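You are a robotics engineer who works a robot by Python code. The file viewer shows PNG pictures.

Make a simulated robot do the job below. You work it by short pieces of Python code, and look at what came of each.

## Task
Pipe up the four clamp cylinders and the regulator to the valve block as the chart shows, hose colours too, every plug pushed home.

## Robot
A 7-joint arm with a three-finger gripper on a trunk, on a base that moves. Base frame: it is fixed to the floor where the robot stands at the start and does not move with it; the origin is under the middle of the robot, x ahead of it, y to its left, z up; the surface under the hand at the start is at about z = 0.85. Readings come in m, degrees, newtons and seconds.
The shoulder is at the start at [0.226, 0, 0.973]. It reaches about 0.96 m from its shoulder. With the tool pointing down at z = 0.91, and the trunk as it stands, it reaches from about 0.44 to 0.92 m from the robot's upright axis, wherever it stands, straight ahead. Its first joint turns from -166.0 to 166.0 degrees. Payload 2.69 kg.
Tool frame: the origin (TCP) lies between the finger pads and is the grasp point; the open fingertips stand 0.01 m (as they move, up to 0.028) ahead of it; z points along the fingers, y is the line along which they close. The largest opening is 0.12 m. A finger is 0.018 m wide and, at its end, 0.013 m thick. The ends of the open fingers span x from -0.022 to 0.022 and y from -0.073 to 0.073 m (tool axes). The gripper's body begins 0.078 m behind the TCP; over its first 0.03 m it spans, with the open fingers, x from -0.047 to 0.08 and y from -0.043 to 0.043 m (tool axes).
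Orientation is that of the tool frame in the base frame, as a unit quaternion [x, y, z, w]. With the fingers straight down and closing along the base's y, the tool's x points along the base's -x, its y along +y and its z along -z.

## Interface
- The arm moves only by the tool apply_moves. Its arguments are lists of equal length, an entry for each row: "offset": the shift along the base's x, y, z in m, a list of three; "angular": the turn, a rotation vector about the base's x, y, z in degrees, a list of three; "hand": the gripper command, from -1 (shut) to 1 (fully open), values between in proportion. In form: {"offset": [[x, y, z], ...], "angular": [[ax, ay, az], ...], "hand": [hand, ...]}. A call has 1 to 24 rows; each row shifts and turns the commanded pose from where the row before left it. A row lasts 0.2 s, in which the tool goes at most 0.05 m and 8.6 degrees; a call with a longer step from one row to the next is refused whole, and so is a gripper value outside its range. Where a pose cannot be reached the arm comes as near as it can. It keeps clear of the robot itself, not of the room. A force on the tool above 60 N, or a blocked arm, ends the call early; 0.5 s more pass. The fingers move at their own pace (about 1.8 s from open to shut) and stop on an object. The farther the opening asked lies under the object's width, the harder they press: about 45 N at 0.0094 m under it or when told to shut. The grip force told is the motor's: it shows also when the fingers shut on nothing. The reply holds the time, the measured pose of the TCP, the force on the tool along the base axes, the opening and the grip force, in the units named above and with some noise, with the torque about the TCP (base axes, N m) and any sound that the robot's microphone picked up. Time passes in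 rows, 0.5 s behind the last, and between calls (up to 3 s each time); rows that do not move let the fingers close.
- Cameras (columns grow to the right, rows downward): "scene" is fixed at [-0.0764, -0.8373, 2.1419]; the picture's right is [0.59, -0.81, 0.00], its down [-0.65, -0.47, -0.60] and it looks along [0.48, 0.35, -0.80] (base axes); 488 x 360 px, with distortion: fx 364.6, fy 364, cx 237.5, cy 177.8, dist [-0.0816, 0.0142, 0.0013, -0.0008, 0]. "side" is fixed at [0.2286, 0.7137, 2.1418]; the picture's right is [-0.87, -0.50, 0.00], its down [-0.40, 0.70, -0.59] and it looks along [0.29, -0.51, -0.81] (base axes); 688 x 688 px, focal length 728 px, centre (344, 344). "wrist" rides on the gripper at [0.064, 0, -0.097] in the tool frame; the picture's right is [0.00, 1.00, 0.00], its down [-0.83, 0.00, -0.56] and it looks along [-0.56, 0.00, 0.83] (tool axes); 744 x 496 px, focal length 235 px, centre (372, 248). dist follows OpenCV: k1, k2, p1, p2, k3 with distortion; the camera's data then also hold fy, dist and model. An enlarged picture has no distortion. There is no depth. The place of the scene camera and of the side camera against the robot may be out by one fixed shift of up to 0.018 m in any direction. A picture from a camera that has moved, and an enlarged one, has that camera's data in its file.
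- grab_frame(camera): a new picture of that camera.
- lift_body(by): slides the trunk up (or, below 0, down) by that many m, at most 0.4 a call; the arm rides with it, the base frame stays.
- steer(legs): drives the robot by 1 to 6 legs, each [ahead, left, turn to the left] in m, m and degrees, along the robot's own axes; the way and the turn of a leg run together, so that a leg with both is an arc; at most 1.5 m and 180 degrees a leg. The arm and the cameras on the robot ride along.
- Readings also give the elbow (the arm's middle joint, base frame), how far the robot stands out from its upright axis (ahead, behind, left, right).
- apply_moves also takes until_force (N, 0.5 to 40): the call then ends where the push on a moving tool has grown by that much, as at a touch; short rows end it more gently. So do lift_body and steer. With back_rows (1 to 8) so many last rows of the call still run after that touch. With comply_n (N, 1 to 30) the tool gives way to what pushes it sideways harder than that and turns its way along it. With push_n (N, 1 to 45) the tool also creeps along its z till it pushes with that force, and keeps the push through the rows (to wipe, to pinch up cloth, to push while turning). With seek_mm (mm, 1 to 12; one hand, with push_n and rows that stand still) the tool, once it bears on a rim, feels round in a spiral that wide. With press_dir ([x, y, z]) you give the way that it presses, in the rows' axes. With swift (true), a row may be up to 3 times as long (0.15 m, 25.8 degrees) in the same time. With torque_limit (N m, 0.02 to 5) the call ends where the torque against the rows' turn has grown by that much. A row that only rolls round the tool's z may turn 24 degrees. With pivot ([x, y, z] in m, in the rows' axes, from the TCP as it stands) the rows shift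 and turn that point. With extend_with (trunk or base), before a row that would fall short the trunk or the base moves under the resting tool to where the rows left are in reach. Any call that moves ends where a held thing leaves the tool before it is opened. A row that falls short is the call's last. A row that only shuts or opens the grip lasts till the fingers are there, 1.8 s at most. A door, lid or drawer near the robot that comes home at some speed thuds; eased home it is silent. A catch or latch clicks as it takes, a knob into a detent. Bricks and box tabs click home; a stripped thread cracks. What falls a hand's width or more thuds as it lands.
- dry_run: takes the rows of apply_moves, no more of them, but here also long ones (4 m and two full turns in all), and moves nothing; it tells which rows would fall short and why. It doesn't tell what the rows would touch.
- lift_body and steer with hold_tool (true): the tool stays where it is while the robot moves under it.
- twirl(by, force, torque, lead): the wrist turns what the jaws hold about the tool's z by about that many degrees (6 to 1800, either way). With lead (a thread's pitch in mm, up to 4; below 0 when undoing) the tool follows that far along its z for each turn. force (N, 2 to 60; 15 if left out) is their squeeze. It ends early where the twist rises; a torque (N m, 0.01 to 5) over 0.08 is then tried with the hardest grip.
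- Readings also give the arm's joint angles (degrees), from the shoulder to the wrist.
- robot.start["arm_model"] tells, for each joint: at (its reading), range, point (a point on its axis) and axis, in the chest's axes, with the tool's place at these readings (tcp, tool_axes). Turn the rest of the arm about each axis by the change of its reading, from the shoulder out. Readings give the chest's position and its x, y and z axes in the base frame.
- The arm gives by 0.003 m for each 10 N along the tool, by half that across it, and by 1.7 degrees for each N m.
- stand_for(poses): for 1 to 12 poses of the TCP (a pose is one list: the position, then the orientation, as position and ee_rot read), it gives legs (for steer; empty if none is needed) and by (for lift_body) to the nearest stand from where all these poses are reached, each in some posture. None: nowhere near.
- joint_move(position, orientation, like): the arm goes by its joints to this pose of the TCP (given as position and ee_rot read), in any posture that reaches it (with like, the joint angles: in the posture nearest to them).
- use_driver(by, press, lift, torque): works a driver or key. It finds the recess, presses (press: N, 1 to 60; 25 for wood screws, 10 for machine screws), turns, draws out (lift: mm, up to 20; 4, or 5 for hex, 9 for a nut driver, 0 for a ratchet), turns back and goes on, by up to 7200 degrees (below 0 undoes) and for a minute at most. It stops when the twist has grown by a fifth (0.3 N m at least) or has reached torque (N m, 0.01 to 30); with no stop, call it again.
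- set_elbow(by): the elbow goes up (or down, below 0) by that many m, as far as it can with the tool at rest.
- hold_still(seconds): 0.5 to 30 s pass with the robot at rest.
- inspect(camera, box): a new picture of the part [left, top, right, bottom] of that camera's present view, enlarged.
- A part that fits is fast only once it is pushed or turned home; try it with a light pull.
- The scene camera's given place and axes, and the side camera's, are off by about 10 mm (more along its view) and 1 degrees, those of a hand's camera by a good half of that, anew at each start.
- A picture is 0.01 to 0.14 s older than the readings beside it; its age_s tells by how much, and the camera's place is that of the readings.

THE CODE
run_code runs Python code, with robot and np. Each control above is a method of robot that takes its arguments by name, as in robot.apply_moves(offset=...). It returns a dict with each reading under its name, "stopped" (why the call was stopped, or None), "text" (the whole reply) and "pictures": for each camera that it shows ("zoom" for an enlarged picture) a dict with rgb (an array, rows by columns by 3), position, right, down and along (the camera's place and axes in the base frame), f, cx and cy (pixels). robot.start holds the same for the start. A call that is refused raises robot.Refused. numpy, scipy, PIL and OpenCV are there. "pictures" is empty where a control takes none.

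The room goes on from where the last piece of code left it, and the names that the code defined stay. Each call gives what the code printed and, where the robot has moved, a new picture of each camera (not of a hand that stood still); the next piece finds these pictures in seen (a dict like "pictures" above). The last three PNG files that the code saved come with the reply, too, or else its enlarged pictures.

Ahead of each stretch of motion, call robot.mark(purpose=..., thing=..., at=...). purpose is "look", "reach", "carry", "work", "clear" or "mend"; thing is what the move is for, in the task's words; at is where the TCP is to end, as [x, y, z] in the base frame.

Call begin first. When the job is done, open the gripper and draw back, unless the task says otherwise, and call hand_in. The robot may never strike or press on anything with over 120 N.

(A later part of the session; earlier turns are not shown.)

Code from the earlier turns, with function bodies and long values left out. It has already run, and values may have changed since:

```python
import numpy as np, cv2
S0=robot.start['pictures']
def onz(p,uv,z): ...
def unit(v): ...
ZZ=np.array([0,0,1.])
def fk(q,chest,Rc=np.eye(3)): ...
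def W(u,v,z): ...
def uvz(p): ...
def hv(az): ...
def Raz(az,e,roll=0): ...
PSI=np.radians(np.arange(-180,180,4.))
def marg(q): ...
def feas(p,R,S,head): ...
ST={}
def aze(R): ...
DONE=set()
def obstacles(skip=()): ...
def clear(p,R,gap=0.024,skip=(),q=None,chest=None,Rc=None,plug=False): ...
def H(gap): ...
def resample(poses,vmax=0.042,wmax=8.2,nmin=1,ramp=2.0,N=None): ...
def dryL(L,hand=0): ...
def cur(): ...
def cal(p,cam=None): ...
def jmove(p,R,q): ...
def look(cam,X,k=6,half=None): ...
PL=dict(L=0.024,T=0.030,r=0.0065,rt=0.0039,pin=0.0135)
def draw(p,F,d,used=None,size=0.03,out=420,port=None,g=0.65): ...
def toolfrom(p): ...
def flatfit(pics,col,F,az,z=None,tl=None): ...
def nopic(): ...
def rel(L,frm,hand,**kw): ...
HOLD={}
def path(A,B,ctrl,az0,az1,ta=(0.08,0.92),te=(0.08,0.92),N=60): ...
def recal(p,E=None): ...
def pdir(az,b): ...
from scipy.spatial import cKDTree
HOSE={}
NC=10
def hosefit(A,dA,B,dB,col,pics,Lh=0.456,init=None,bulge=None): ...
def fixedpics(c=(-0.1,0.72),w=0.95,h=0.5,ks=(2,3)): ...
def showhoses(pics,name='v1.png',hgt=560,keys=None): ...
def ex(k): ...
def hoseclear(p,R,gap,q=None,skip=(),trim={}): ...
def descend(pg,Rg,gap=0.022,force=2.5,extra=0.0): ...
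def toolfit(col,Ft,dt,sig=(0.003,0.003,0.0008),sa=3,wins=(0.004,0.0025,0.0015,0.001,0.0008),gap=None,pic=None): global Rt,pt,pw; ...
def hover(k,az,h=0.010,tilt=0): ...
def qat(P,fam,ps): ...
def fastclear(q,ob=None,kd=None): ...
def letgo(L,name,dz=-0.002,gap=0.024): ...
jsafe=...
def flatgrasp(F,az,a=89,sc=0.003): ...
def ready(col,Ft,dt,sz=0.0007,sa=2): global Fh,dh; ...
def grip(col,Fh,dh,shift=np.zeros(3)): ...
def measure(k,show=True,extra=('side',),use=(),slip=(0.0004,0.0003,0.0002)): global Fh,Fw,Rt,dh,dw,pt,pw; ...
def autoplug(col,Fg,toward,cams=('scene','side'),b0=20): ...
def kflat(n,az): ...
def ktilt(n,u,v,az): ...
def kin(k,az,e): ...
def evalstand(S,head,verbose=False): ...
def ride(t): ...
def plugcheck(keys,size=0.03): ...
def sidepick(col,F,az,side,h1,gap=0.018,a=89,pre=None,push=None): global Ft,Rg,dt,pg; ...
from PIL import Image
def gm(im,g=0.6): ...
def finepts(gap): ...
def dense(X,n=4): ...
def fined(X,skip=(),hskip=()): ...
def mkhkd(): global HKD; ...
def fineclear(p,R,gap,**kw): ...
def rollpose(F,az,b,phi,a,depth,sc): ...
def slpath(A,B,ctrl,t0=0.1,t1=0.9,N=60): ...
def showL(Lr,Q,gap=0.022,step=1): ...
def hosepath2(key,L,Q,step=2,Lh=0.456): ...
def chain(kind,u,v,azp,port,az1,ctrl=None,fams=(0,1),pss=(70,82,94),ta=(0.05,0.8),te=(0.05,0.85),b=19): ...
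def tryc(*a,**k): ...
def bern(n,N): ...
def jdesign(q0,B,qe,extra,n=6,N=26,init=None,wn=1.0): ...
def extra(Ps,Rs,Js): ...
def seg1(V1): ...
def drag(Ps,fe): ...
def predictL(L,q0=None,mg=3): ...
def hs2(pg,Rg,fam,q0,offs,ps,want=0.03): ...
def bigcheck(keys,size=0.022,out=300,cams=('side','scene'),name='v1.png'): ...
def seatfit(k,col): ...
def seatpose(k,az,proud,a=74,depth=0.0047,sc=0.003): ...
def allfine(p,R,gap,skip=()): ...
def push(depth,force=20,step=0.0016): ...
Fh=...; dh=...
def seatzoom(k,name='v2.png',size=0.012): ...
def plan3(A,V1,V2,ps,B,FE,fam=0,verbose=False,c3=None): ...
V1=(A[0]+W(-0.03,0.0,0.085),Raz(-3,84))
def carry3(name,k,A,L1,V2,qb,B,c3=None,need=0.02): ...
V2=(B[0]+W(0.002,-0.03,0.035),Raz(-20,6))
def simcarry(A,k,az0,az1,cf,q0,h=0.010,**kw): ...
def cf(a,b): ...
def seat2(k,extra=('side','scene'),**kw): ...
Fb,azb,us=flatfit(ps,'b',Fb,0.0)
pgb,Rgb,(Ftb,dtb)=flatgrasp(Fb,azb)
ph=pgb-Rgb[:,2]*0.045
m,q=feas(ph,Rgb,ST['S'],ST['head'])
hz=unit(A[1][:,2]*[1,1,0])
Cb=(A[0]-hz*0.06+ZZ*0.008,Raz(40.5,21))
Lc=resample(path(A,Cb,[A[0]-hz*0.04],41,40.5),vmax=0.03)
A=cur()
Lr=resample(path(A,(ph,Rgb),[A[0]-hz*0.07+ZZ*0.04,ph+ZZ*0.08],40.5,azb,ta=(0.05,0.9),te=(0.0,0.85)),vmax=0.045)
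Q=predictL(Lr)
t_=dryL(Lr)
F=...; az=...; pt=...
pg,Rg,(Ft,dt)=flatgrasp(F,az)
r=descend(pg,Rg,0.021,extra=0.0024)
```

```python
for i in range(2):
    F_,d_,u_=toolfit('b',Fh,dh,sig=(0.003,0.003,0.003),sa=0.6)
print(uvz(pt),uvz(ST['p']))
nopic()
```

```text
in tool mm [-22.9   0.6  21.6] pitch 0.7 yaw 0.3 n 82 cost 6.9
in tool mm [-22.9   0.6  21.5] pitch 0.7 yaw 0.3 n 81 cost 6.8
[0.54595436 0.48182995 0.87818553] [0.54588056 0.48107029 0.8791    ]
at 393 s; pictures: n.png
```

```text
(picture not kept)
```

```python
HOLD.pop('x',None)
r=grip('b',Fh,dh,shift=np.array([0.0013,0.0003,-0.0002]))
for azz in (-30,-22,-15,-8,0):
    p_,R_=hover('5',azz,-PL['pin'])
    m,q=feas(p_,R_,ST['S'],ST['head'])
    ii=[i for i in np.nonzero(m[0]>3)[0] if PSI[i]>0]
    print(azz,uvz(p_).round(3),[(int(np.degrees(PSI[i])),q[0,i].round().astype(int).tolist()) for i in ii[::3]])
    print('    ',allfine(p_,R_,0.013,skip=['5'])); print('    ',{k:(float(v[0]),v[1]) for k,v in fineclear(p_,R_,0.02,skip=['5']).items()})
```

```text
t 393.6 uvz [0.5461 0.482  0.8791] az/e/roll [ 2.5 90.8  0.2] F [-0.9  0.4 -0.7] gap 0.0127 grip 44.8 q [   6  100   79  128   75   92 -107] S [0.302 0.206 1.023] stop: None ['mean force: [-0.23, -0.4, 0.58]', "joints allow a turn about the tool's z of: [280.0, -70.0]"]
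in tool mm [-24.8   0.   22.9] pitch -0.0 yaw -0.6 n 51 cost 5.8
-30 [-0.021  0.663  0.928] [(36, [-61, 119, 138, 100, -65, 63, 144]), (48, [-68, 113, 128, 100, -54, 55, 139]), (59, [-73, 105, 118, 100, -42, 48, 131]), (72, [-77, 97, 110, 100, -27, 43, 120]), (84, [-80, 88, 102, 100, -9, 40, 107]), (96, [-81, 79, 94, 100, 9, 40, 93]), (108, [-81, 69, 87, 100, 27, 43, 80]), (119, [-80, 60, 78, 100, 42, 48, 69]), (132, [-77, 52, 69, 100, 54, 55, 61])]
     {'fprox': (15.2, 'blk0'), 'tprox': (4.5, 'p4'), 'body': (25.8, 'blk0'), 'box': (31.4, 'table'), 'cam': (77.6, 'blk0'), 'neck': (33.0, 'table')}
     {'fp': (12.7, 'p6'), 'fh': (14.4, 'p6'), 'th': (6.0, 'p4'), 'fprox': (15.2, 'blk0'), 'tprox': (2.3, 'p4')}
-22 [-0.018  0.661  0.928] [(40, [-66, 119, 134, 108, -72, 55, 152]), (52, [-73, 112, 124, 108, -62, 46, 147]), (64, [-78, 103, 115, 108, -49, 38, 139]), (76, [-82, 94, 107, 108, -31, 31, 126]), (88, [-84, 85, 100, 108, -8, 28, 107]), (100, [-85, 75, 93, 108, 17, 29, 87]), (112, [-85, 66, 86, 108, 38, 34, 70]), (124, [-84, 56, 79, 108, 54, 41, 59]), (136, [-80, 47, 69, 108, 66, 49, 53]), (148, [-74, 38, 58, 108, 76, 58, 49])]
     {'fprox': (15.2, 'blk0'), 'tprox': (10.0, 'p4'), 'body': (36.7, 'blk0'), 'box': (31.4, 'table'), 'cam': (82.1, 'blk0'), 'neck': (33.0, 'table')}
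     {'fp': (11.2, 'p6'), 'fh': (12.9, 'p6'), 'th': (8.5, 'p4'), 'fprox': (15.2, 'blk0'), 'tprox': (8.0, 'p4')}
-15 [-0.015  0.66   0.928] [(40, [-68, 121, 133, 114, -84, 51, 162]), (52, [-75, 113, 123, 114, -75, 41, 160]), (64, [-80, 104, 115, 114, -64, 32, 154]), (76, [-84, 95, 108, 114, -47, 23, 141]), (88, [-86, 85, 101, 114, -17, 18, 117]), (100, [-88, 75, 95, 114, 20, 18, 84]), (112, [-88, 65, 89, 114, 49, 24, 61]), (124, [-87, 55, 82, 114, 65, 33, 50]), (136, [-84, 45, 73, 114, 76, 42, 44]), (148, [-78, 36, 62, 114, 84, 52, 42]), (160, [-67, 28, 46, 114, 91, 62, 41])]
     {'fprox': (15.2, 'blk0'), 'tprox': (14.7, 'p4'), 'body': (45.3, 'blk0'), 'box': (31.4, 'table'), 'cam': (85.7, 'blk0'), 'neck': (33.0, 'table')}
     {'fp': (10.5, 'p6'), 'fh': (12.4, 'p6'), 'th': (10.1, 'p4'), 'fprox': (15.2, 'blk0'), 'tprox': (13.0, 'p4')}
-8 [-0.012  0.66   0.928] [(80, [-86, 92, 106, 120, -70, 15, 166]), (92, [-88, 82, 100, 120, -30, 7, 132]), (104, [-90, 72, 95, 120, 51, 10, 56]), (116, [-90, 61, 89, 120, 76, 19, 37]), (128, [-89, 51, 82, 120, 85, 29, 33]), (140, [-86, 41, 74, 120, 92, 40, 33]), (152, [-80, 31, 63, 120, 97, 50, 34]), (164, [-66, 23, 44, 120, 102, 60, 36])]
     {'fprox': (15.2, 'blk0'), 'tprox': (19.4, 'p4'), 'body': (51.2, 'table'), 'box': (31.4, 'table'), 'cam': (88.7, 'blk0'), 'neck': (33.0, 'table')}
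     {'fp': (10.7, 'p6'), 'fh': (12.5, 'p6'), 'th': (11.1, 'p4'), 'fprox': (15.2, 'blk0'), 'tprox': (17.8, 'p4')}
0 [-0.009  0.659  0.928] [(52, [-75, 115, 123, 126, -111, 41, -168]), (64, [-81, 106, 115, 126, -111, 31, -161]), (76, [-85, 96, 109, 126, -114, 21, -152]), (88, [-88, 85, 103, 126, -127, 12, -133]), (104, [-91, 71, 97, 126, 152, 8, -43]), (116, [-91, 61, 91, 126, 120, 16, -5]), (128, [-91, 50, 86, 126, 112, 25, 9]), (140, [-89, 39, 79, 126, 111, 35, 17]), (152, [-84, 29, 69, 126, 112, 45, 23]), (164, [-71, 20, 52, 126, 114, 55, 28])]
     {'fprox': (15.2, 'blk0'), 'tprox': (24.7, 'p4'), 'body': (51.2, 'table'), 'box': (31.4, 'table'), 'cam': (91.0, 'blk0'), 'neck': (33.0, 'table')}
     {'fp': (11.1, 'p6'), 'fh': (12.9, 'p6'), 'th': (11.5, 'p4'), 'fprox': (15.2, 'blk0'), 'tprox': (23.3, 'p4')}
at 394 s; pictures: scene, wrist, side, v1.png
```

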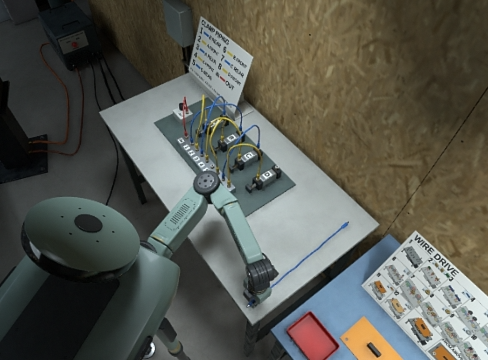

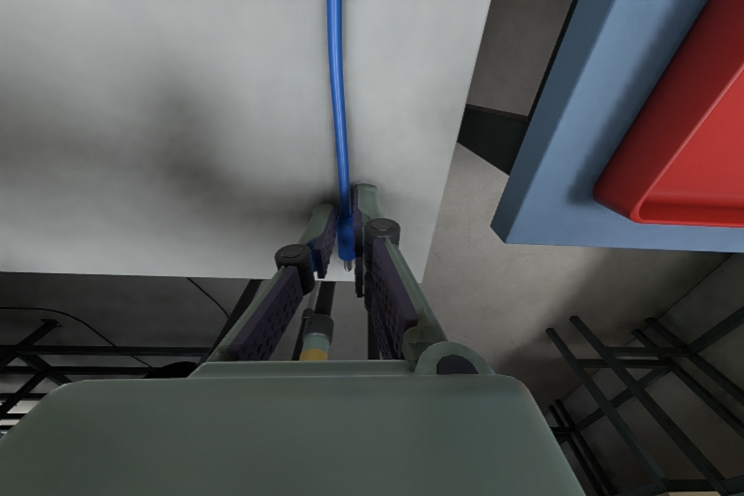

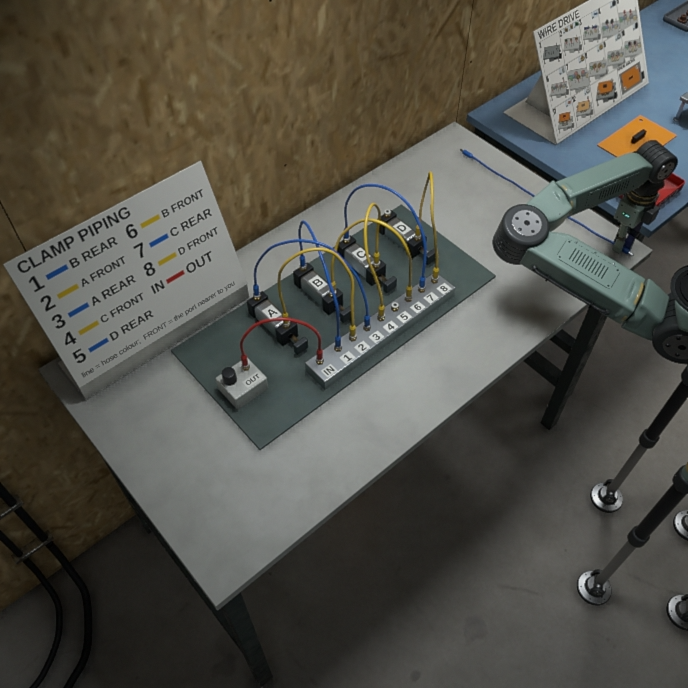

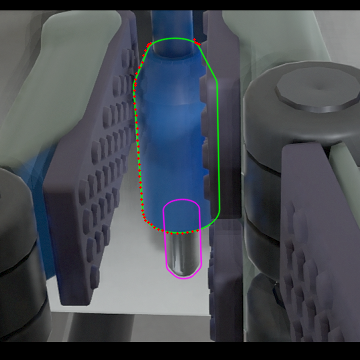

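```python
A=cur(); ob_=obstacles(); kd_=cKDTree(np.vstack(list(HOSE.values())))
FE=W(0.526,0.972,0.856)
for azz in (5,10,15,20):
    p_,R_=hover('5',azz,-PL['pin'])
    m,q=feas(p_,R_,ST['S'],ST['head'])
    ii=[i for i in np.nonzero(m[0]>3)[0] if PSI[i]>0]
    print(azz,uvz(p_).round(3),[(int(np.degrees(PSI[i])),q[0,i].round().astype(int).tolist()) for i in ii[::3]])
    print('    ',{k:(float(v[0]),v[1]) for k,v in fineclear(p_,R_,0.02,skip=['5']).items()})
for azz in (-18,0,12):
  for te in ((0.1,0.9),(0.35,0.92)):
    B=hover('5',azz)
    L=resample(path(A,B,[A[0]+W(-0.02,0,0.12),W(0.25,0.56,1.0),B[0]+W(0.02,-0.09,0.06),B[0]+W(0,-0.01,0.04)],2.5,azz,te=te),vmax=0.04); Q=predictL(L)
    print(azz,te,len(L),Q[-1].round(),'min/max',Q.min(0).round(),Q.max(0).round(),'elb',min(clear(p,R,0.013,(),q)['elb'][0] for (p,R),q in zip(L,Q)),'dq',np.abs(np.diff(Q,axis=0)).max().round(),'free',drag(L,FE))
```

```text
5 [-0.007  0.66   0.928] [(48, [-72, 118, 125, 129, -123, 48, -160]), (59, [-78, 109, 118, 129, -124, 39, -152]), (72, [-83, 99, 111, 129, -128, 30, -140]), (84, [-87, 89, 106, 129, -138, 22, -123]), (96, [-89, 78, 101, 129, -161, 16, -94]), (119, [-91, 57, 91, 129, 141, 21, -22]), (132, [-91, 46, 86, 129, 129, 28, -4]), (144, [-89, 35, 79, 129, 124, 37, 8]), (156, [-83, 25, 69, 129, 123, 46, 17]), (168, [-67, 16, 48, 129, 123, 55, 25])]
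     {'fp': (10.9, 'p6'), 'fh': (12.7, 'p6'), 'th': (11.3, 'p4'), 'fprox': (15.2, 'blk0'), 'tprox': (26.7, 'p4')}
10 [-0.005  0.66   0.928] [(48, [-71, 119, 125, 132, -132, 52, -153]), (59, [-77, 109, 118, 132, -134, 44, -143]), (72, [-82, 99, 112, 132, -139, 36, -130]), (84, [-85, 89, 106, 132, -147, 30, -114]), (119, [-91, 57, 93, 132, 160, 25, -40]), (132, [-91, 46, 88, 132, 146, 30, -19]), (144, [-90, 35, 82, 132, 138, 37, -3]), (156, [-85, 24, 73, 132, 134, 45, 9]), (168, [-70, 14, 54, 132, 132, 53, 19])]
     {'fp': (10.4, 'p6'), 'fh': (12.2, 'p6'), 'th': (11.0, 'p4'), 'fprox': (15.2, 'blk0'), 'tprox': (26.8, 'blk0')}
15 [-0.003  0.66   0.928] [(48, [-69, 119, 125, 134, -141, 57, -147]), (59, [-75, 110, 118, 134, -143, 51, -136]), (72, [-80, 100, 112, 134, -146, 44, -124]), (84, [-83, 89, 107, 134, -153, 39, -109]), (136, [-90, 42, 88, 134, 158, 36, -25]), (148, [-89, 31, 82, 134, 150, 41, -9]), (160, [-83, 20, 73, 134, 145, 47, 4])]
     {'fp': (9.7, 'p6'), 'fh': (11.5, 'p6'), 'th': (11.0, 'p4'), 'fprox': (11.9, 'p6'), 'tprox': (26.8, 'blk0')}
20 [-0.001  0.661  0.928] [(48, [-66, 119, 125, 136, -149, 64, -142]), (59, [-72, 110, 118, 136, -150, 58, -131]), (72, [-77, 100, 112, 136, -152, 52, -119]), (84, [-81, 89, 107, 136, -156, 48, -106]), (152, [-87, 27, 83, 136, 161, 44, -14])]
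     {'fp': (8.7, 'p6'), 'fh': (10.5, 'p6'), 'th': (11.4, 'p4'), 'fprox': (8.4, 'p6'), 'tprox': (26.8, 'blk0')}
-18 (0.1, 0.9) 19 [-64.  32.  43. 112.  88.  64.  40.] min/max [ -69.   32.   43.  112.   68.   64. -107.] [  6. 102.  78. 146. 102. 105.  40.] elb 60 dq 12.0 free [0.342 0.792]
-18 (0.35, 0.92) 22 [-63.  31.  42. 112.  88.  65.  40.] min/max [ -67.   31.   41.  112.   64.   65. -107.] [  6. 102.  78. 130.  99. 112.  40.] elb 58 dq 10.0 free [0.339 0.8  ]
0 (0.1, 0.9) 19 [-77.  28.  60. 127. 114.  50.  20.] min/max [ -77.   28.   48.  127.   68.   50. -107.] [  6. 103.  78. 148. 117. 105.  20.] elb 85 dq 11.0 free [0.348 0.794]
0 (0.35, 0.92) 22 [-75.  27.  58. 127. 114.  51.  21.] min/max [ -75.   27.   49.  127.   63.   51. -107.] [  6. 102.  78. 135. 117. 112.  21.] elb 81 dq 9.0 free [0.345 0.803]
12 (0.1, 0.9) 19 [-84.  32.  75. 134. 142.  44.  -5.] min/max [ -84.   32.   49.  127.   68.   44. -107.] [  6. 103.  78. 149. 142. 105.  -5.] elb 97 dq 12.0 free [0.352 0.797]
12 (0.35, 0.92) 22 [-83.  30.  73. 134. 141.  45.  -3.] min/max [ -83.   30.   51.  127.   63.   45. -107.] [  6. 102.  78. 140. 141. 112.  -3.] elb 93 dq 10.0 free [0.349 0.805]
at 394 s; pictures: none, as the robot has not moved
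```

```python
azz=0
B=hover('5',azz)
L=resample(path(A,B,[A[0]+W(-0.02,0,0.12),W(0.25,0.56,1.0),B[0]+W(0.02,-0.09,0.06),B[0]+W(0,-0.01,0.04)],2.5,azz,te=(0.27,0.92)),vmax=0.04); Q=predictL(L)
showL(L,Q,0.013)
print([uvz(fk(q,ST['chest'],ST['Rc'])[2][3]).round(2).tolist() for q in Q[::2]], uvz(fk(Q[-1],ST['chest'],ST['Rc'])[2][3]).round(3))
print(dryL(L,-1)); print(drag(L,FE))
print([(o_[0]) for o_ in ob_])
```

```text
[0.544 0.482 0.888] [ 3. 91.  0.] [   6  100   78  127   74   93 -107] fing (11, 'table') elb 132 (108, 'elb', '8')
[0.53  0.485 0.913] [ 3. 91.  0.] [   3  101   74  127   71   95 -105] fing (36, 'table') elb 140 (110, 'elb', '8')
[0.5   0.491 0.937] [ 2. 91.  0.] [  -2  102   70  128   67   98 -102] fing (59, 'table') elb 148 (114, 'elb', '8')
[0.466 0.499 0.953] [ 2. 91.  0.] [ -8 101  66 128  65 101 -98] fing (76, 'table') elb 159 (126, 'elb', '8')
[0.43  0.507 0.965] [ 2. 91.  0.] [-13 100  63 129  64 103 -93] fing (88, 'table') elb 162 (141, 'elb', '6')
[0.394 0.515 0.974] [ 2. 91.  0.] [-19  98  61 129  63 106 -88] fing (96, 'table') elb 161 (151, 'elb', '6')
[0.357 0.523 0.981] [ 2. 88.  0.] [-25  97  58 130  65 109 -83] fing (103, 'table') elb 159 (170, 'elb', '6')
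[0.319 0.532 0.986] [ 2. 84.  0.] [-30  95  55 131  68 110 -78] fing (107, 'table') elb 156 (186, 'elb', '8')
[0.282 0.54  0.99 ] [ 2. 79.  0.] [-36  92  53 133  73 112 -71] fing (109, 'table') elb 147 (180, 'cam', '8')
[0.245 0.549 0.994] [ 2. 73.  0.] [-42  88  51 134  78 112 -64] fing (111, 'table') elb 138 (149, 'cam', '8')
[0.207 0.558 0.996] [ 2. 67.  0.] [-47  84  49 136  84 111 -56] fing (112, 'table') elb 132 (123, 'cam', '8')
[0.17  0.568 0.997] [ 1. 60.  0.] [-53  79  48 137  91 108 -47] fing (91, 'p8') elb 133 (99, 'fing', '8')
[0.134 0.578 0.997] [ 1. 52.  0.] [-58  72  47 138  98 103 -38] fing (69, 'p8') elb 135 (74, 'fing', '8')
[0.102 0.588 0.997] [ 1. 44.  0.] [-63  66  48 139 104  98 -30] fing (59, 'p8') elb 132 (58, 'fing', '8')
[0.074 0.598 0.995] [ 1. 36.  0.] [-66  59  49 138 110  91 -21] fing (52, 'p7') elb 123 (50, 'fing', '8')
[0.05  0.608 0.992] [ 1. 28.  0.] [-69  51  50 137 114  84 -13] fing (44, 'p7') elb 111 (42, 'fing', '6')
[0.029 0.619 0.988] [ 0. 20.  0.] [-71  44  51 136 117  76  -5] fing (33, 'p6') elb 102 (27, 'fing', '6')
[0.012 0.631 0.983] [ 0. 12.  0.] [-72  37  52 134 117  68   3] fing (19, 'p6') elb 94 (15, 'fing', '6')
[-0.002  0.643  0.974] [0. 4. 0.] [-73  31  53 130 116  59  13] fing (8, 'p6') elb 87 (7, 'fing', '6')
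[-0.009  0.656  0.96 ] [-0. -0.  1.] [-73  26  54 127 114  53  20] fing (13, 'p6') elb 79 (12, 'fing', '6')
[-0.009  0.659  0.951] [-0. -0.  1.] [-73  25  55 127 114  53  22] fing (14, 'p4') elb 76 (15, 'fing', '6')
[[0.19, 0.54, 1.09], [0.14, 0.52, 1.11], [0.08, 0.48, 1.1], [0.03, 0.44, 1.08], [-0.02, 0.38, 1.06], [-0.04, 0.31, 1.01], [-0.05, 0.24, 0.94], [-0.02, 0.2, 0.86], [0.03, 0.18, 0.78], [0.1, 0.19, 0.72], [0.13, 0.2, 0.71]] [0.127 0.195 0.706]
every row is in reach
[0.346 0.8  ]
['table', 'plate', 'chart', 'knob', 'blk0', 'blk1', 'blk2', 'blk3', 'blk4', 'blk5', 'blk6', 'blk7', 'blk8', 'blk9', 'blk10', 'blk11', 'blk12', 'blk13', 'blk14', 'blk15', 'blk16', 'blk17', 'p1', 'p2', 'p3', 'p4', 'p5', 'p6', 'p7', 'p8', 'pAF', 'pAR', 'pBF', 'pBR', 'pCF', 'pCR', 'pDF', 'pDR', 'pIN', 'pOUT']
at 394 s; pictures: scene, wrist, side
```

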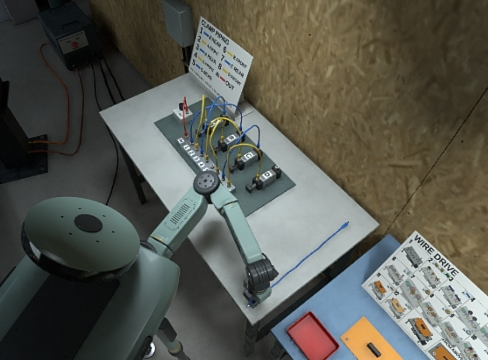

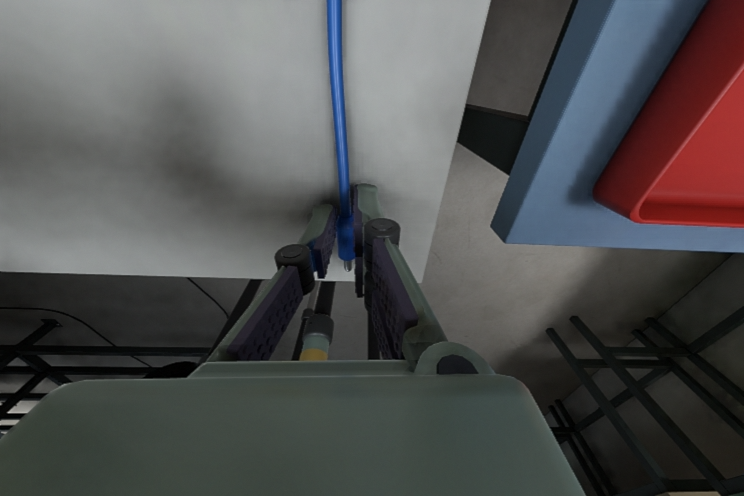

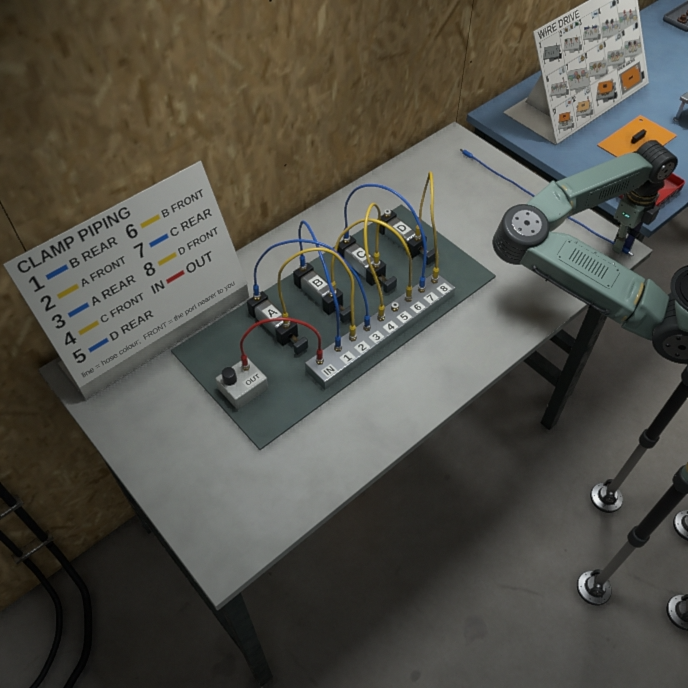

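```python
for azz in (-18,-10,0):
    Bs=hover('5',azz,-PL['pin']); m,q=feas(Bs[0],Bs[1],ST['S'],ST['head'])
    print(azz,[(int(np.degrees(PSI[i])),clear(Bs[0],Bs[1],0.013,['5'],q[0,i])['fore'][0],clear(Bs[0],Bs[1],0.013,['5'],q[0,i])['elb'][0],int(q[0,i][5])) for i in range(len(PSI)) if PSI[i]>np.radians(90) and m[0,i]>3][::2])
for azz in (-18,-15):
  B=hover('5',azz)
  for ps in (105,115,125):
    for v1 in ((0.50,0.49,0.955,0,88),(0.42,0.51,0.97,-5,85)):
        V1=(W(*v1[:3]),Raz(v1[3],v1[4])); V2=(B[0]+W(-0.008,-0.05,0.03),Raz(azz,6))
        print(azz,ps,v1,end=' '); plan3(A,V1,V2,ps,B,FE)
```

```text
-18 [(92, 39, 163, 21), (100, 39, 154, 22), (108, 37, 145, 26), (116, 35, 135, 30), (124, 32, 125, 35), (132, 29, 114, 41), (140, 25, 101, 48), (148, 20, 86, 54), (156, 15, 70, 61)]
-10 [(92, 39, 173, 9), (100, 39, 165, 10), (108, 39, 156, 14), (116, 37, 146, 20), (124, 35, 136, 27), (132, 32, 125, 34), (140, 28, 112, 41), (148, 25, 97, 47), (156, 19, 80, 54), (164, 14, 62, 61)]
0 [(92, 39, 177, 9), (104, 39, 165, 7), (112, 39, 156, 12), (119, 37, 147, 18), (128, 35, 138, 25), (136, 32, 127, 31), (144, 28, 113, 38), (152, 24, 97, 45), (160, 19, 80, 51), (168, 14, 61, 58)]
-18 105 (0.5, 0.49, 0.955, 0, 88) 5 5 [  -2.  103.   67.  128.   67.   99. -101.] [-93.  77.  84. 117.  41.  31.  58.] [-86.  68.  86. 112.  43.  27.  64.] m 12 clr 0.005 dev 0.096 zmin 0.938 vmax 0.654 free [0.301 0.808]
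-18 105 (0.42, 0.51, 0.97, -5, 85) 7 5 [-15. 100.  61. 132.  68. 104. -86.] [-93.  77.  84. 117.  41.  31.  58.] [-86.  68.  86. 112.  43.  27.  64.] m 11 clr 0.014 dev 0.075 zmin 0.952 vmax 0.642 free [0.307 0.798]
-18 115 (0.5, 0.49, 0.955, 0, 88) 5 5 [  -2.  103.   67.  128.   67.   99. -101.] [-92.  67.  78. 117.  57.  39.  46.] [-85.  59.  79. 112.  58.  34.  52.] m 13 clr 0.007 dev 0.103 zmin 0.939 vmax 0.659 free [0.299 0.811]
-18 115 (0.42, 0.51, 0.97, -5, 85) 7 5 [-15. 100.  61. 132.  68. 104. -86.] [-92.  67.  78. 117.  57.  39.  46.] [-85.  59.  79. 112.  58.  34.  52.] m 11 clr 0.004 dev 0.08 zmin 0.953 vmax 0.645 free [0.305 0.8  ]
-18 125 (0.5, 0.49, 0.955, 0, 88) 5 5 [  -2.  103.   67.  128.   67.   99. -101.] [-90.  60.  73. 117.  65.  45.  41.] [-83.  53.  74. 112.  66.  40.  48.] m 15 clr 0.006 dev 0.106 zmin 0.941 vmax 0.661 free [0.298 0.813]
-18 125 (0.42, 0.51, 0.97, -5, 85) 7 5 [-15. 100.  61. 132.  68. 104. -86.] [-90.  60.  73. 117.  65.  45.  41.] [-83.  53.  74. 112.  66.  40.  48.] m 11 clr 0.002 dev 0.082 zmin 0.955 vmax 0.646 free [0.305 0.801]
-15 105 (0.5, 0.49, 0.955, 0, 88) 5 5 [  -2.  103.   67.  128.   67.   99. -101.] [-94.  77.  85. 119.  46.  27.  52.] [-87.  68.  87. 115.  48.  23.  58.] m 11 clr 0.005 dev 0.1 zmin 0.936 vmax 0.656 free [0.301 0.809]
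-15 105 (0.42, 0.51, 0.97, -5, 85) 7 5 [-15. 100.  61. 132.  68. 104. -86.] [-94.  77.  85. 119.  46.  27.  52.] [-87.  68.  87. 115.  48.  23.  58.] m 11 clr 0.011 dev 0.079 zmin 0.949 vmax 0.644 free [0.307 0.799]
-15 115 (0.5, 0.49, 0.955, 0, 88) 5 5 [  -2.  103.   67.  128.   67.   99. -101.] [-93.  67.  78. 119.  62.  36.  40.] [-86.  59.  81. 115.  64.  31.  47.] m 12 clr 0.007 dev 0.106 zmin 0.936 vmax 0.661 free [0.298 0.813]
-15 115 (0.42, 0.51, 0.97, -5, 85) 7 5 [-15. 100.  61. 132.  68. 104. -86.] [-93.  67.  78. 119.  62.  36.  40.] [-86.  59.  81. 115.  64.  31.  47.] m 11 clr 0.001 dev 0.083 zmin 0.95 vmax 0.647 free [0.305 0.802]
-15 125 (0.5, 0.49, 0.955, 0, 88) 5 5 [  -2.  103.   67.  128.   67.   99. -101.] [-91.  60.  73. 119.  70.  42.  36.] [-85.  53.  76. 115.  72.  37.  43.] m 14 clr 0.006 dev 0.109 zmin 0.938 vmax 0.663 free [0.298 0.814]
-15 125 (0.42, 0.51, 0.97, -5, 85) 7 5 [-15. 100.  61. 132.  68. 104. -86.] [-91.  60.  73. 119.  70.  42.  36.] [-85.  53.  76. 115.  72.  37.  43.] m 11 clr -0.001 dev 0.085 zmin 0.953 vmax 0.648 free [0.305 0.803]
at 394 s; pictures: none, as the robot has not moved
```

```python
import itertools
out=[]
for azz in (-16,):
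  B=hover('5',azz)
  for v1 in ((0.42,0.49,0.97,-5,85),(0.36,0.50,0.985,-8,80),(0.30,0.51,0.99,-10,74)):
    V1=(W(*v1[:3]),Raz(v1[3],v1[4]))
    L1=resample(path(A,V1,[A[0]+ZZ*0.08],2.5,v1[3],te=(0.2,1.0),ta=(0.2,1.0)),vmax=0.04); Q1=predictL(L1); qa=Q1[-1]
    for dv,dz,e2,ps in itertools.product((-0.065,-0.085),(0.025,0.045),(6,14),(105,118)):
        V2=(B[0]+W(dv*np.tan(np.radians(16))*0.5,dv,dz),Raz(azz,e2)); qb,m=qat(V2,0,ps)
        QJ=[qa+(qb-qa)*t for t in np.linspace(0,1,21)]; c=min(fastclear(q,ob_,kd_)[0] for q in QJ)
        L3=resample(slpath(V2,B,[B[0]+W(0,-0.012,0.02)],0,0.85),vmax=0.025); Q3=predictL(L3,qb)
        J=[fk(q,ST['chest'],ST['Rc'])[:2] for q in QJ]
        out.append((round(c,3),round(min(marg(Q1).min(),m,marg(Q3).min())),v1,dv,dz,e2,ps,Q3[-1].round().astype(int).tolist(),drag(L1+J+L3,FE).tolist()))
out.sort(key=lambda o:-min(o[0],0.035)*1000-min(o[1],8))
for o_ in out[:16]: print(o_)
```

```text
(np.float64(0.037), 7, (0.36, 0.5, 0.985, -8, 80), -0.085, 0.045, 6, 118, [-86, 60, 81, 114, 61, 31, 50], [0.312, 0.769])
(np.float64(0.037), 7, (0.36, 0.5, 0.985, -8, 80), -0.085, 0.045, 14, 105, [-87, 63, 84, 114, 55, 28, 54], [0.311, 0.771])
(np.float64(0.041), 6, (0.36, 0.5, 0.985, -8, 80), -0.085, 0.045, 6, 105, [-87, 69, 87, 114, 44, 24, 62], [0.312, 0.766])
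(np.float64(0.034), 7, (0.36, 0.5, 0.985, -8, 80), -0.085, 0.045, 14, 118, [-85, 55, 77, 114, 67, 35, 46], [0.31, 0.772])
(np.float64(0.035), 5, (0.36, 0.5, 0.985, -8, 80), -0.085, 0.025, 6, 105, [-87, 69, 88, 114, 43, 24, 63], [0.312, 0.768])
(np.float64(0.044), 5, (0.3, 0.51, 0.99, -10, 74), -0.085, 0.025, 6, 105, [-87, 69, 88, 114, 43, 24, 63], [0.314, 0.762])
(np.float64(0.041), 5, (0.3, 0.51, 0.99, -10, 74), -0.085, 0.025, 6, 118, [-86, 60, 81, 114, 60, 31, 50], [0.313, 0.765])
(np.float64(0.042), 5, (0.3, 0.51, 0.99, -10, 74), -0.085, 0.025, 14, 105, [-87, 64, 84, 114, 54, 28, 54], [0.312, 0.767])
(np.float64(0.041), 5, (0.3, 0.51, 0.99, -10, 74), -0.085, 0.025, 14, 118, [-85, 55, 78, 114, 67, 35, 46], [0.312, 0.768])
(np.float64(0.048), 5, (0.3, 0.51, 0.99, -10, 74), -0.085, 0.045, 6, 105, [-87, 69, 87, 114, 44, 24, 62], [0.314, 0.761])
(np.float64(0.046), 5, (0.3, 0.51, 0.99, -10, 74), -0.085, 0.045, 6, 118, [-86, 60, 81, 114, 61, 31, 50], [0.314, 0.763])
(np.float64(0.046), 5, (0.3, 0.51, 0.99, -10, 74), -0.085, 0.045, 14, 105, [-87, 63, 84, 114, 55, 28, 54], [0.313, 0.765])
(np.float64(0.045), 5, (0.3, 0.51, 0.99, -10, 74), -0.085, 0.045, 14, 118, [-85, 55, 77, 114, 67, 35, 46], [0.312, 0.766])
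(np.float64(0.032), 7, (0.36, 0.5, 0.985, -8, 80), -0.085, 0.025, 6, 118, [-86, 60, 81, 114, 60, 31, 50], [0.311, 0.77])
(np.float64(0.032), 7, (0.36, 0.5, 0.985, -8, 80), -0.085, 0.025, 14, 105, [-87, 64, 84, 114, 54, 28, 54], [0.31, 0.773])
(np.float64(0.032), 7, (0.36, 0.5, 0.985, -8, 80), -0.085, 0.025, 14, 118, [-85, 55, 78, 114, 67, 35, 46], [0.31, 0.774])
at 394 s; pictures: none, as the robot has not moved
```

```python
azz=-16; B=hover('5',azz)
V1=(W(0.36,0.50,0.985),Raz(-8,80)); V2=(B[0]+W(-0.012,-0.085,0.045),Raz(azz,6))
L1=resample(path(A,V1,[A[0]+ZZ*0.08],2.5,-8,te=(0.2,1.0),ta=(0.2,1.0)),vmax=0.04)
qb,m=qat(V2,0,118); print(dryL(L1,-1))
robot.mark(purpose='carry',thing='blue hose to valve port 5',at=B[0].tolist())
r=rel(L1,A,-1); c=jsafe(qb,N=30); print('joint path clear',c)
if c>0.025 and not r['stopped']:
    r=jmove(V2[0],V2[1],qb); print(uvz(r['elbow']))
    A3=cur(); L3=resample(slpath(A3,B,[B[0]+W(0,-0.012,0.022)],0,0.85),vmax=0.025); Q3=predictL(L3); showL(L3,Q3,0.013)
    F_,d_,u_=toolfit('b',HOLD['F'],HOLD['d'],sig=(0.0008,0.0008,0.0002),sa=2.0,wins=(0.002,0.0015,0.001,0.0008),gap=0.0131); nopic()
```

```text
every row is in reach
t 395.7 uvz [0.3618 0.4999 0.9839] az/e/roll [-7.6 80.1 -0. ] F [-0.8  0.2  0.1] gap 0.0127 grip 44.9 q [-32 104  56 138  64  98 -74] S [0.302 0.206 1.023] stop: None ["joints allow a turn about the tool's z of: [250.0, -110.0]"]
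joint path clear 0.0368330336146088
t 399.3 uvz [-0.0278  0.5752  0.9979] az/e/roll [-15.8   5.8  -0. ] F [-0.6  0.4  0.2] gap 0.0127 grip 44.6 q [-100   87   88  121   21   27   71] S [0.302 0.207 1.018] stop: None []
  miss mm [-0.2 -0.2  1.6] deg [ 0.22 -0.05  0.21]
[0.00529081 0.00279596 1.0027    ]
[-0.027  0.581  0.996] [-16.   6.   0.] [-99  87  88 120  21  26  71] fing (66, 'p4') elb 213 (70, 'fing', '6')
[-0.024  0.598  0.99 ] [-16.   5.   0.] [-97  86  89 119  21  24  72] fing (48, 'p4') elb 213 (55, 'fing', '6')
[-0.02   0.621  0.98 ] [-16.   3.   0.] [-93  84  90 118  22  22  73] fing (26, 'p4') elb 213 (35, 'fing', '4')
[-0.017  0.643  0.968] [-16.   1.   0.] [-90  80  91 116  23  21  75] fing (14, 'p4') elb 187 (19, 'fing', '6')
[-0.016  0.657  0.956] [-16.  -0.   1.] [-88  77  91 115  24  20  77] fing (11, 'p4') elb 167 (13, 'fing', '6')
[-0.016  0.66   0.951] [-16.  -0.   1.] [-87  77  92 114  24  20  78] fing (11, 'p4') elb 162 (14, 'fing', '6')
in tool mm [-24.7  -0.2  22.8] pitch -1.5 yaw -0.8 n 46 cost 4.6
at 399 s; pictures: scene, wrist, side, n.png
```

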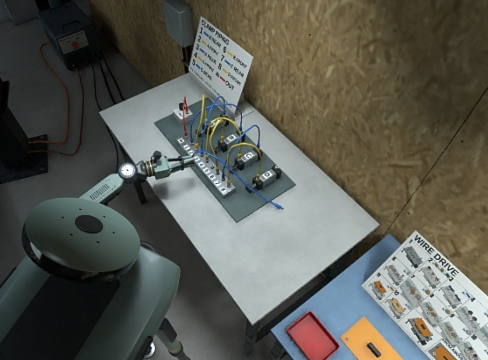

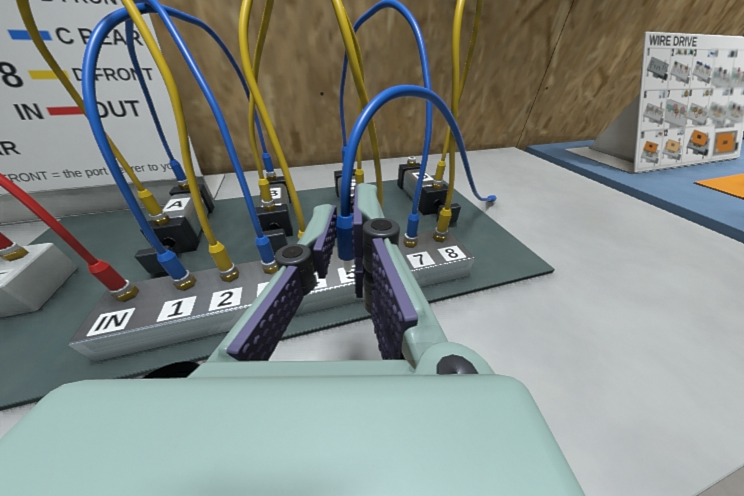

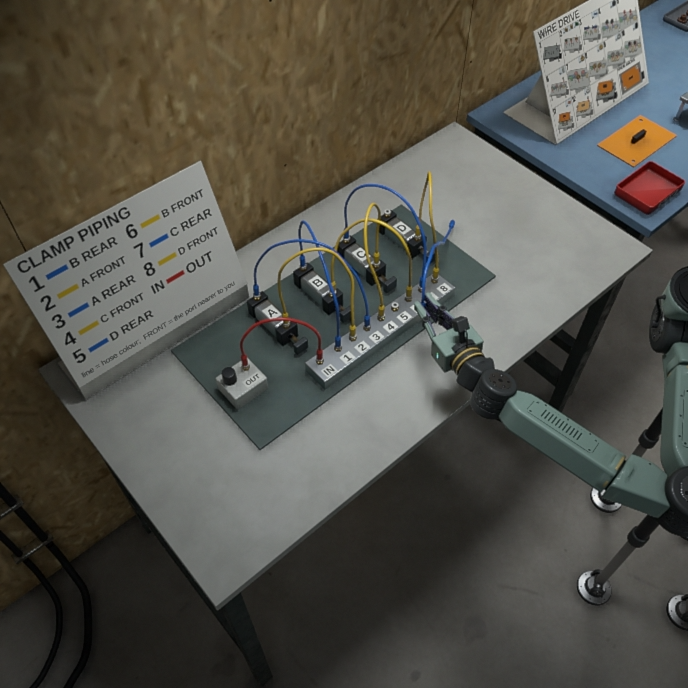

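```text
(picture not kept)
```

```python
r=rel(L3,A3,-1)
measure('5',extra=('side','scene'))
```

```text
t 402.0 uvz [-0.0151  0.6607  0.9494] az/e/roll [-16.3   0.2   0.3] F [-0.2 -0.4 -0.4] gap 0.0127 grip 44.8 q [-87  76  92 114  25  20  77] S [0.302 0.207 1.018] stop: None ["joints allow a turn about the tool's z of: [130.0, -330.0]"]
resect ['5', 'DR'] E [ 1.   0.6  0.2 -0.5  0.5  0.2] res 0.1
slip mm [ 0.24 -0.19  0.02] pitch -1.2 yaw -0.5 n [44]
tool [-0.0156  0.6585  0.9493] [-16.3   0.2   0.4] tip-port [-0.4 -2.6  8.2] face-port [-0.3 -2.3 21.4] dir [-0.009 -0.023 -1.   ]
at 402 s; pictures: scene, wrist, side, v1.png
```

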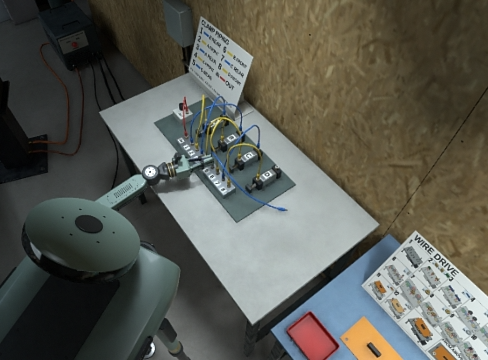

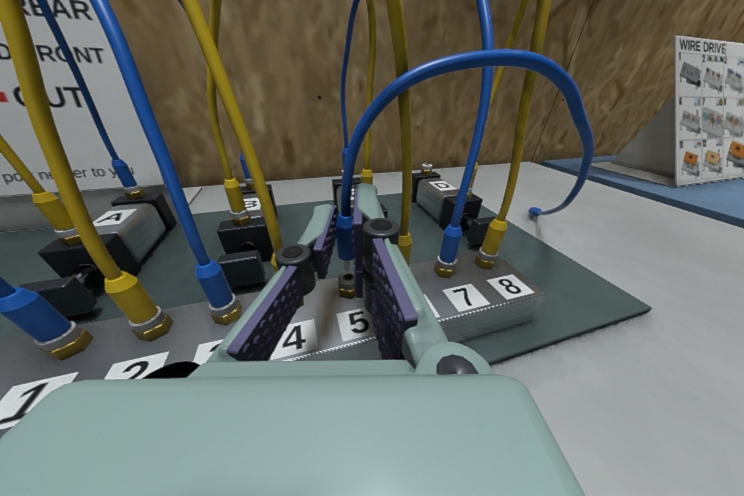

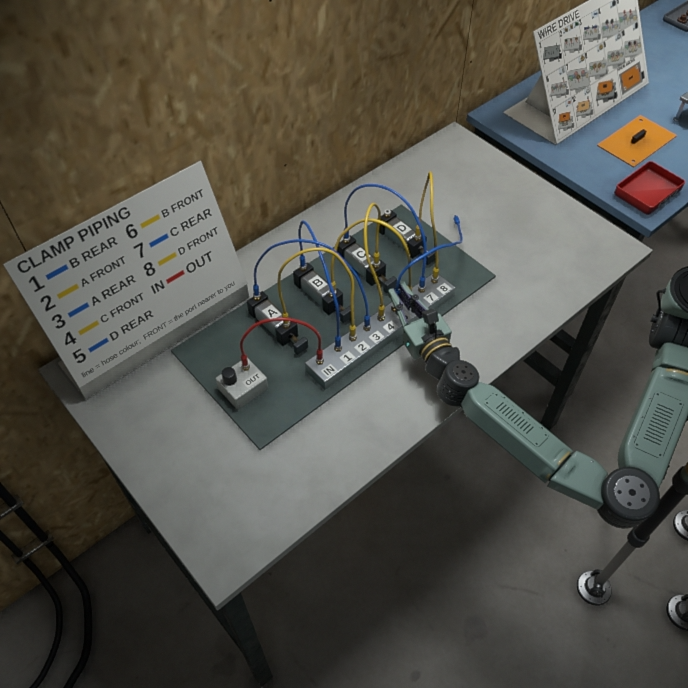

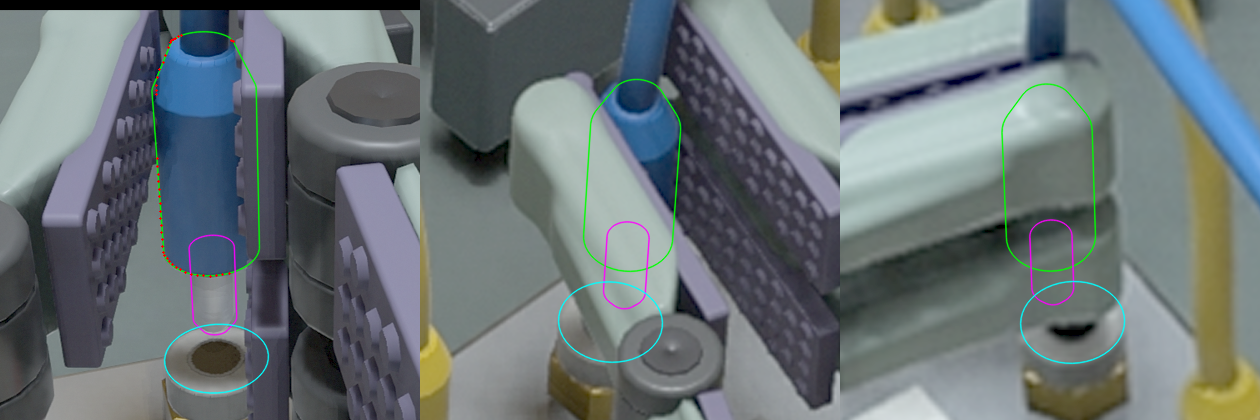

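```python
r=seat2('5')
seatzoom('5')
```

```text
{'fing': (11, 'p4')}
t 403.9 uvz [-0.016   0.6614  0.9346] az/e/roll [-16.3  -1.4   0.7] F [-1.  -2.4  4.6] gap 0.0127 grip 44.5 q [-88  72  92 113  26  21  79] S [0.302 0.207 1.018] stop: None ["joints allow a turn about the tool's z of: [130.0, -330.0]"]
t 406.4 uvz [-0.0168  0.6605  0.928 ] az/e/roll [-16.   -1.7   0.7] F [ 0.2 -2.6  2.8] gap 0.0127 grip 44.5 q [-88  71  92 113  27  21  80] S [0.302 0.207 1.018] stop: stopped in row 10: the force on the tool changed by as much as was asked; the commanded pose now lies on the row's line, as far along as the tool got ["joints allow a turn about the tool's z of: [120.0, -330.0]", 'heard: snap', "stopped in row 10: the force on the tool changed by as much as was asked; the commanded pose now lies on the row's line, as far along as the tool got"]
t 407.2 uvz [-0.0166  0.6608  0.9282] az/e/roll [-16.   -1.3   0.6] F [ 0.9  0.1 -2.9] gap 0.0127 grip 45.4 q [-88  72  93 113  27  21  79] S [0.302 0.208 1.018] stop: None ['mean force: [-0.46, -0.07, -3.05]', "joints allow a turn about the tool's z of: [120.0, -330.0]"]
resect [] E [0. 0. 0. 0. 0. 0.] res None
slip mm [ 0.19 -0.06  0.02] pitch -3.2 yaw -1.1 n [51]
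tool [-0.0156  0.6597  0.9294] [-16.1  -1.2   0.7] tip-port [ -0.5  -1.5 -11.2] face-port [-0.3 -1.1  1.9] dir [-0.017 -0.032 -0.999]
at 407 s; pictures: scene, wrist, side, v1.png, v2.png
```

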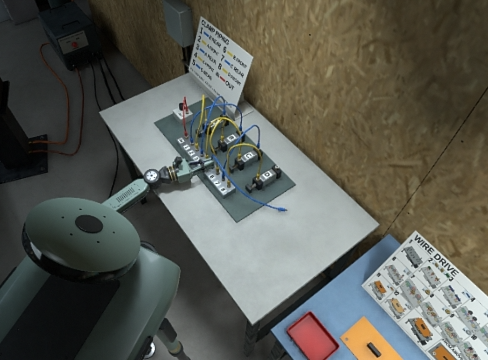

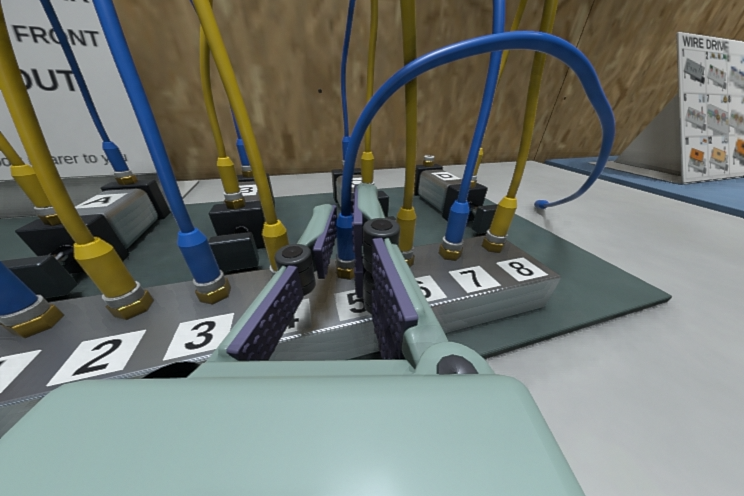

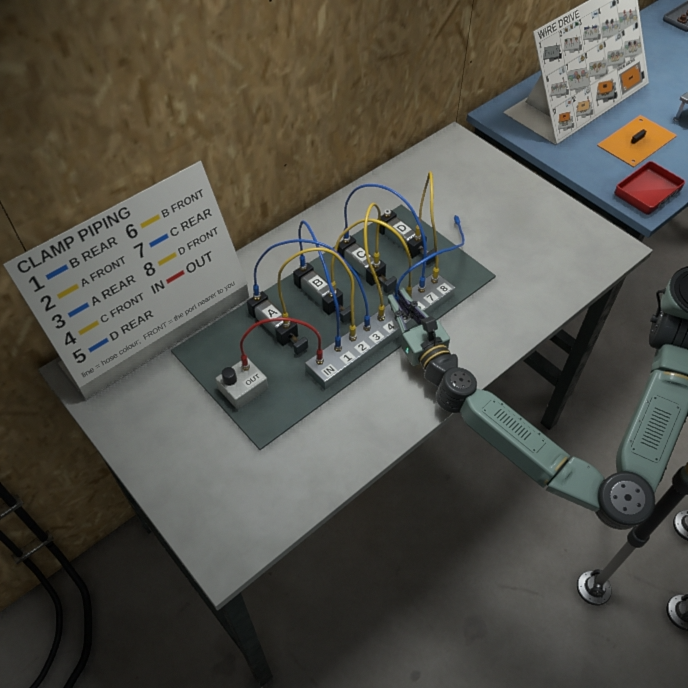

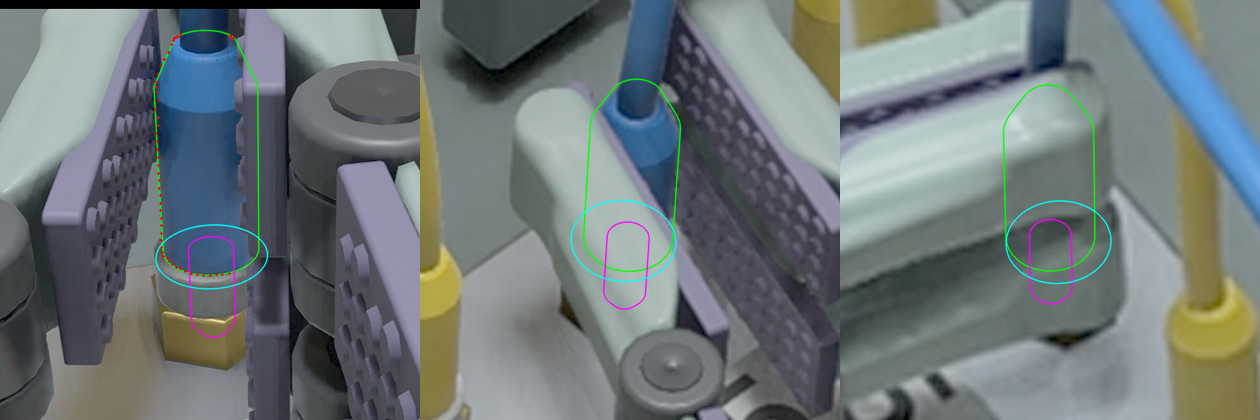

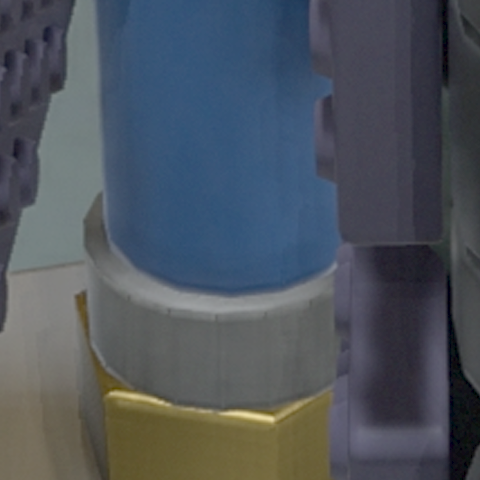

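```python
DONE.add('5')
Fg=onz(cal(S0['side'],'side'),(457,219),0.858); print(uvz(Fg))
res_=autoplug('b',Fg,W(0.22,0.68,0.9),b0=10)
F,az,bb=res_
pics=fixedpics((0.13,0.74),0.45,0.3,ks=(3,4))
d=pdir(az,bb)
HOSE['5']=hosefit(*ex('5'),F-d*PL['T'],-d,'b',pics,bulge=W(0,-0.07,-0.02))
for k,a_,b_,c_ in (('6','6','BF','y'),('4','4','CF','y'),('7','7','CR','b'),('8','8','DF','y')):
    X=HOSE[k]; init=X[np.linspace(0,len(X)-1,NC).round().astype(int)][2:-2]
    HOSE[k]=hosefit(*ex(a_),*ex(b_),c_,pics,init=init)
mkhkd()
for k in ('5','4','6','7','8'): print(k,np.array([uvz(x) for x in HOSE[k][::5]]).round(3).tolist())
showhoses(pics,keys=('4','5','6','7','8'))
```

```text
[0.3231151  0.80559496 0.858     ]
scene [0.327 0.811 0.856] 135 382
side [0.328 0.814 0.856] 147 247
plug [0.3263 0.8108 0.8557] az 141.4 tilt 18.8 low mm -0.3 n [93, 64] cost 8.6
5 [[-0.009, 0.682, 0.933], [0.005, 0.68, 0.98], [0.044, 0.671, 1.009], [0.093, 0.663, 1.012], [0.139, 0.665, 0.992], [0.181, 0.675, 0.967], [0.217, 0.694, 0.936], [0.248, 0.721, 0.908], [0.278, 0.754, 0.884], [0.309, 0.789, 0.865]]
4 [[-0.05, 0.682, 0.933], [-0.054, 0.69, 0.984], [-0.058, 0.698, 1.034], [-0.051, 0.705, 1.085], [-0.031, 0.725, 1.126], [-0.001, 0.766, 1.13], [0.028, 0.789, 1.097], [0.041, 0.797, 1.048], [0.04, 0.797, 0.997], [0.037, 0.793, 0.946]]
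6 [[0.032, 0.682, 0.933], [0.028, 0.682, 0.984], [0.015, 0.675, 1.033], [0.002, 0.677, 1.081], [-0.012, 0.707, 1.117], [-0.036, 0.751, 1.122], [-0.068, 0.776, 1.095], [-0.084, 0.79, 1.049], [-0.088, 0.796, 0.997], [-0.093, 0.794, 0.946]]
7 [[0.073, 0.682, 0.933], [0.077, 0.687, 0.984], [0.083, 0.702, 1.032], [0.082, 0.729, 1.074], [0.075, 0.769, 1.104], [0.063, 0.818, 1.108], [0.048, 0.861, 1.088], [0.038, 0.888, 1.047], [0.037, 0.897, 0.996], [0.038, 0.896, 0.946]]
8 [[0.114, 0.682, 0.933], [0.11, 0.684, 0.983], [0.101, 0.687, 1.033], [0.097, 0.696, 1.082], [0.112, 0.72, 1.121], [0.146, 0.756, 1.129], [0.171, 0.782, 1.096], [0.177, 0.794, 1.047], [0.171, 0.795, 0.997], [0.168, 0.793, 0.946]]
at 407 s; pictures: v2.png, v1.png
```

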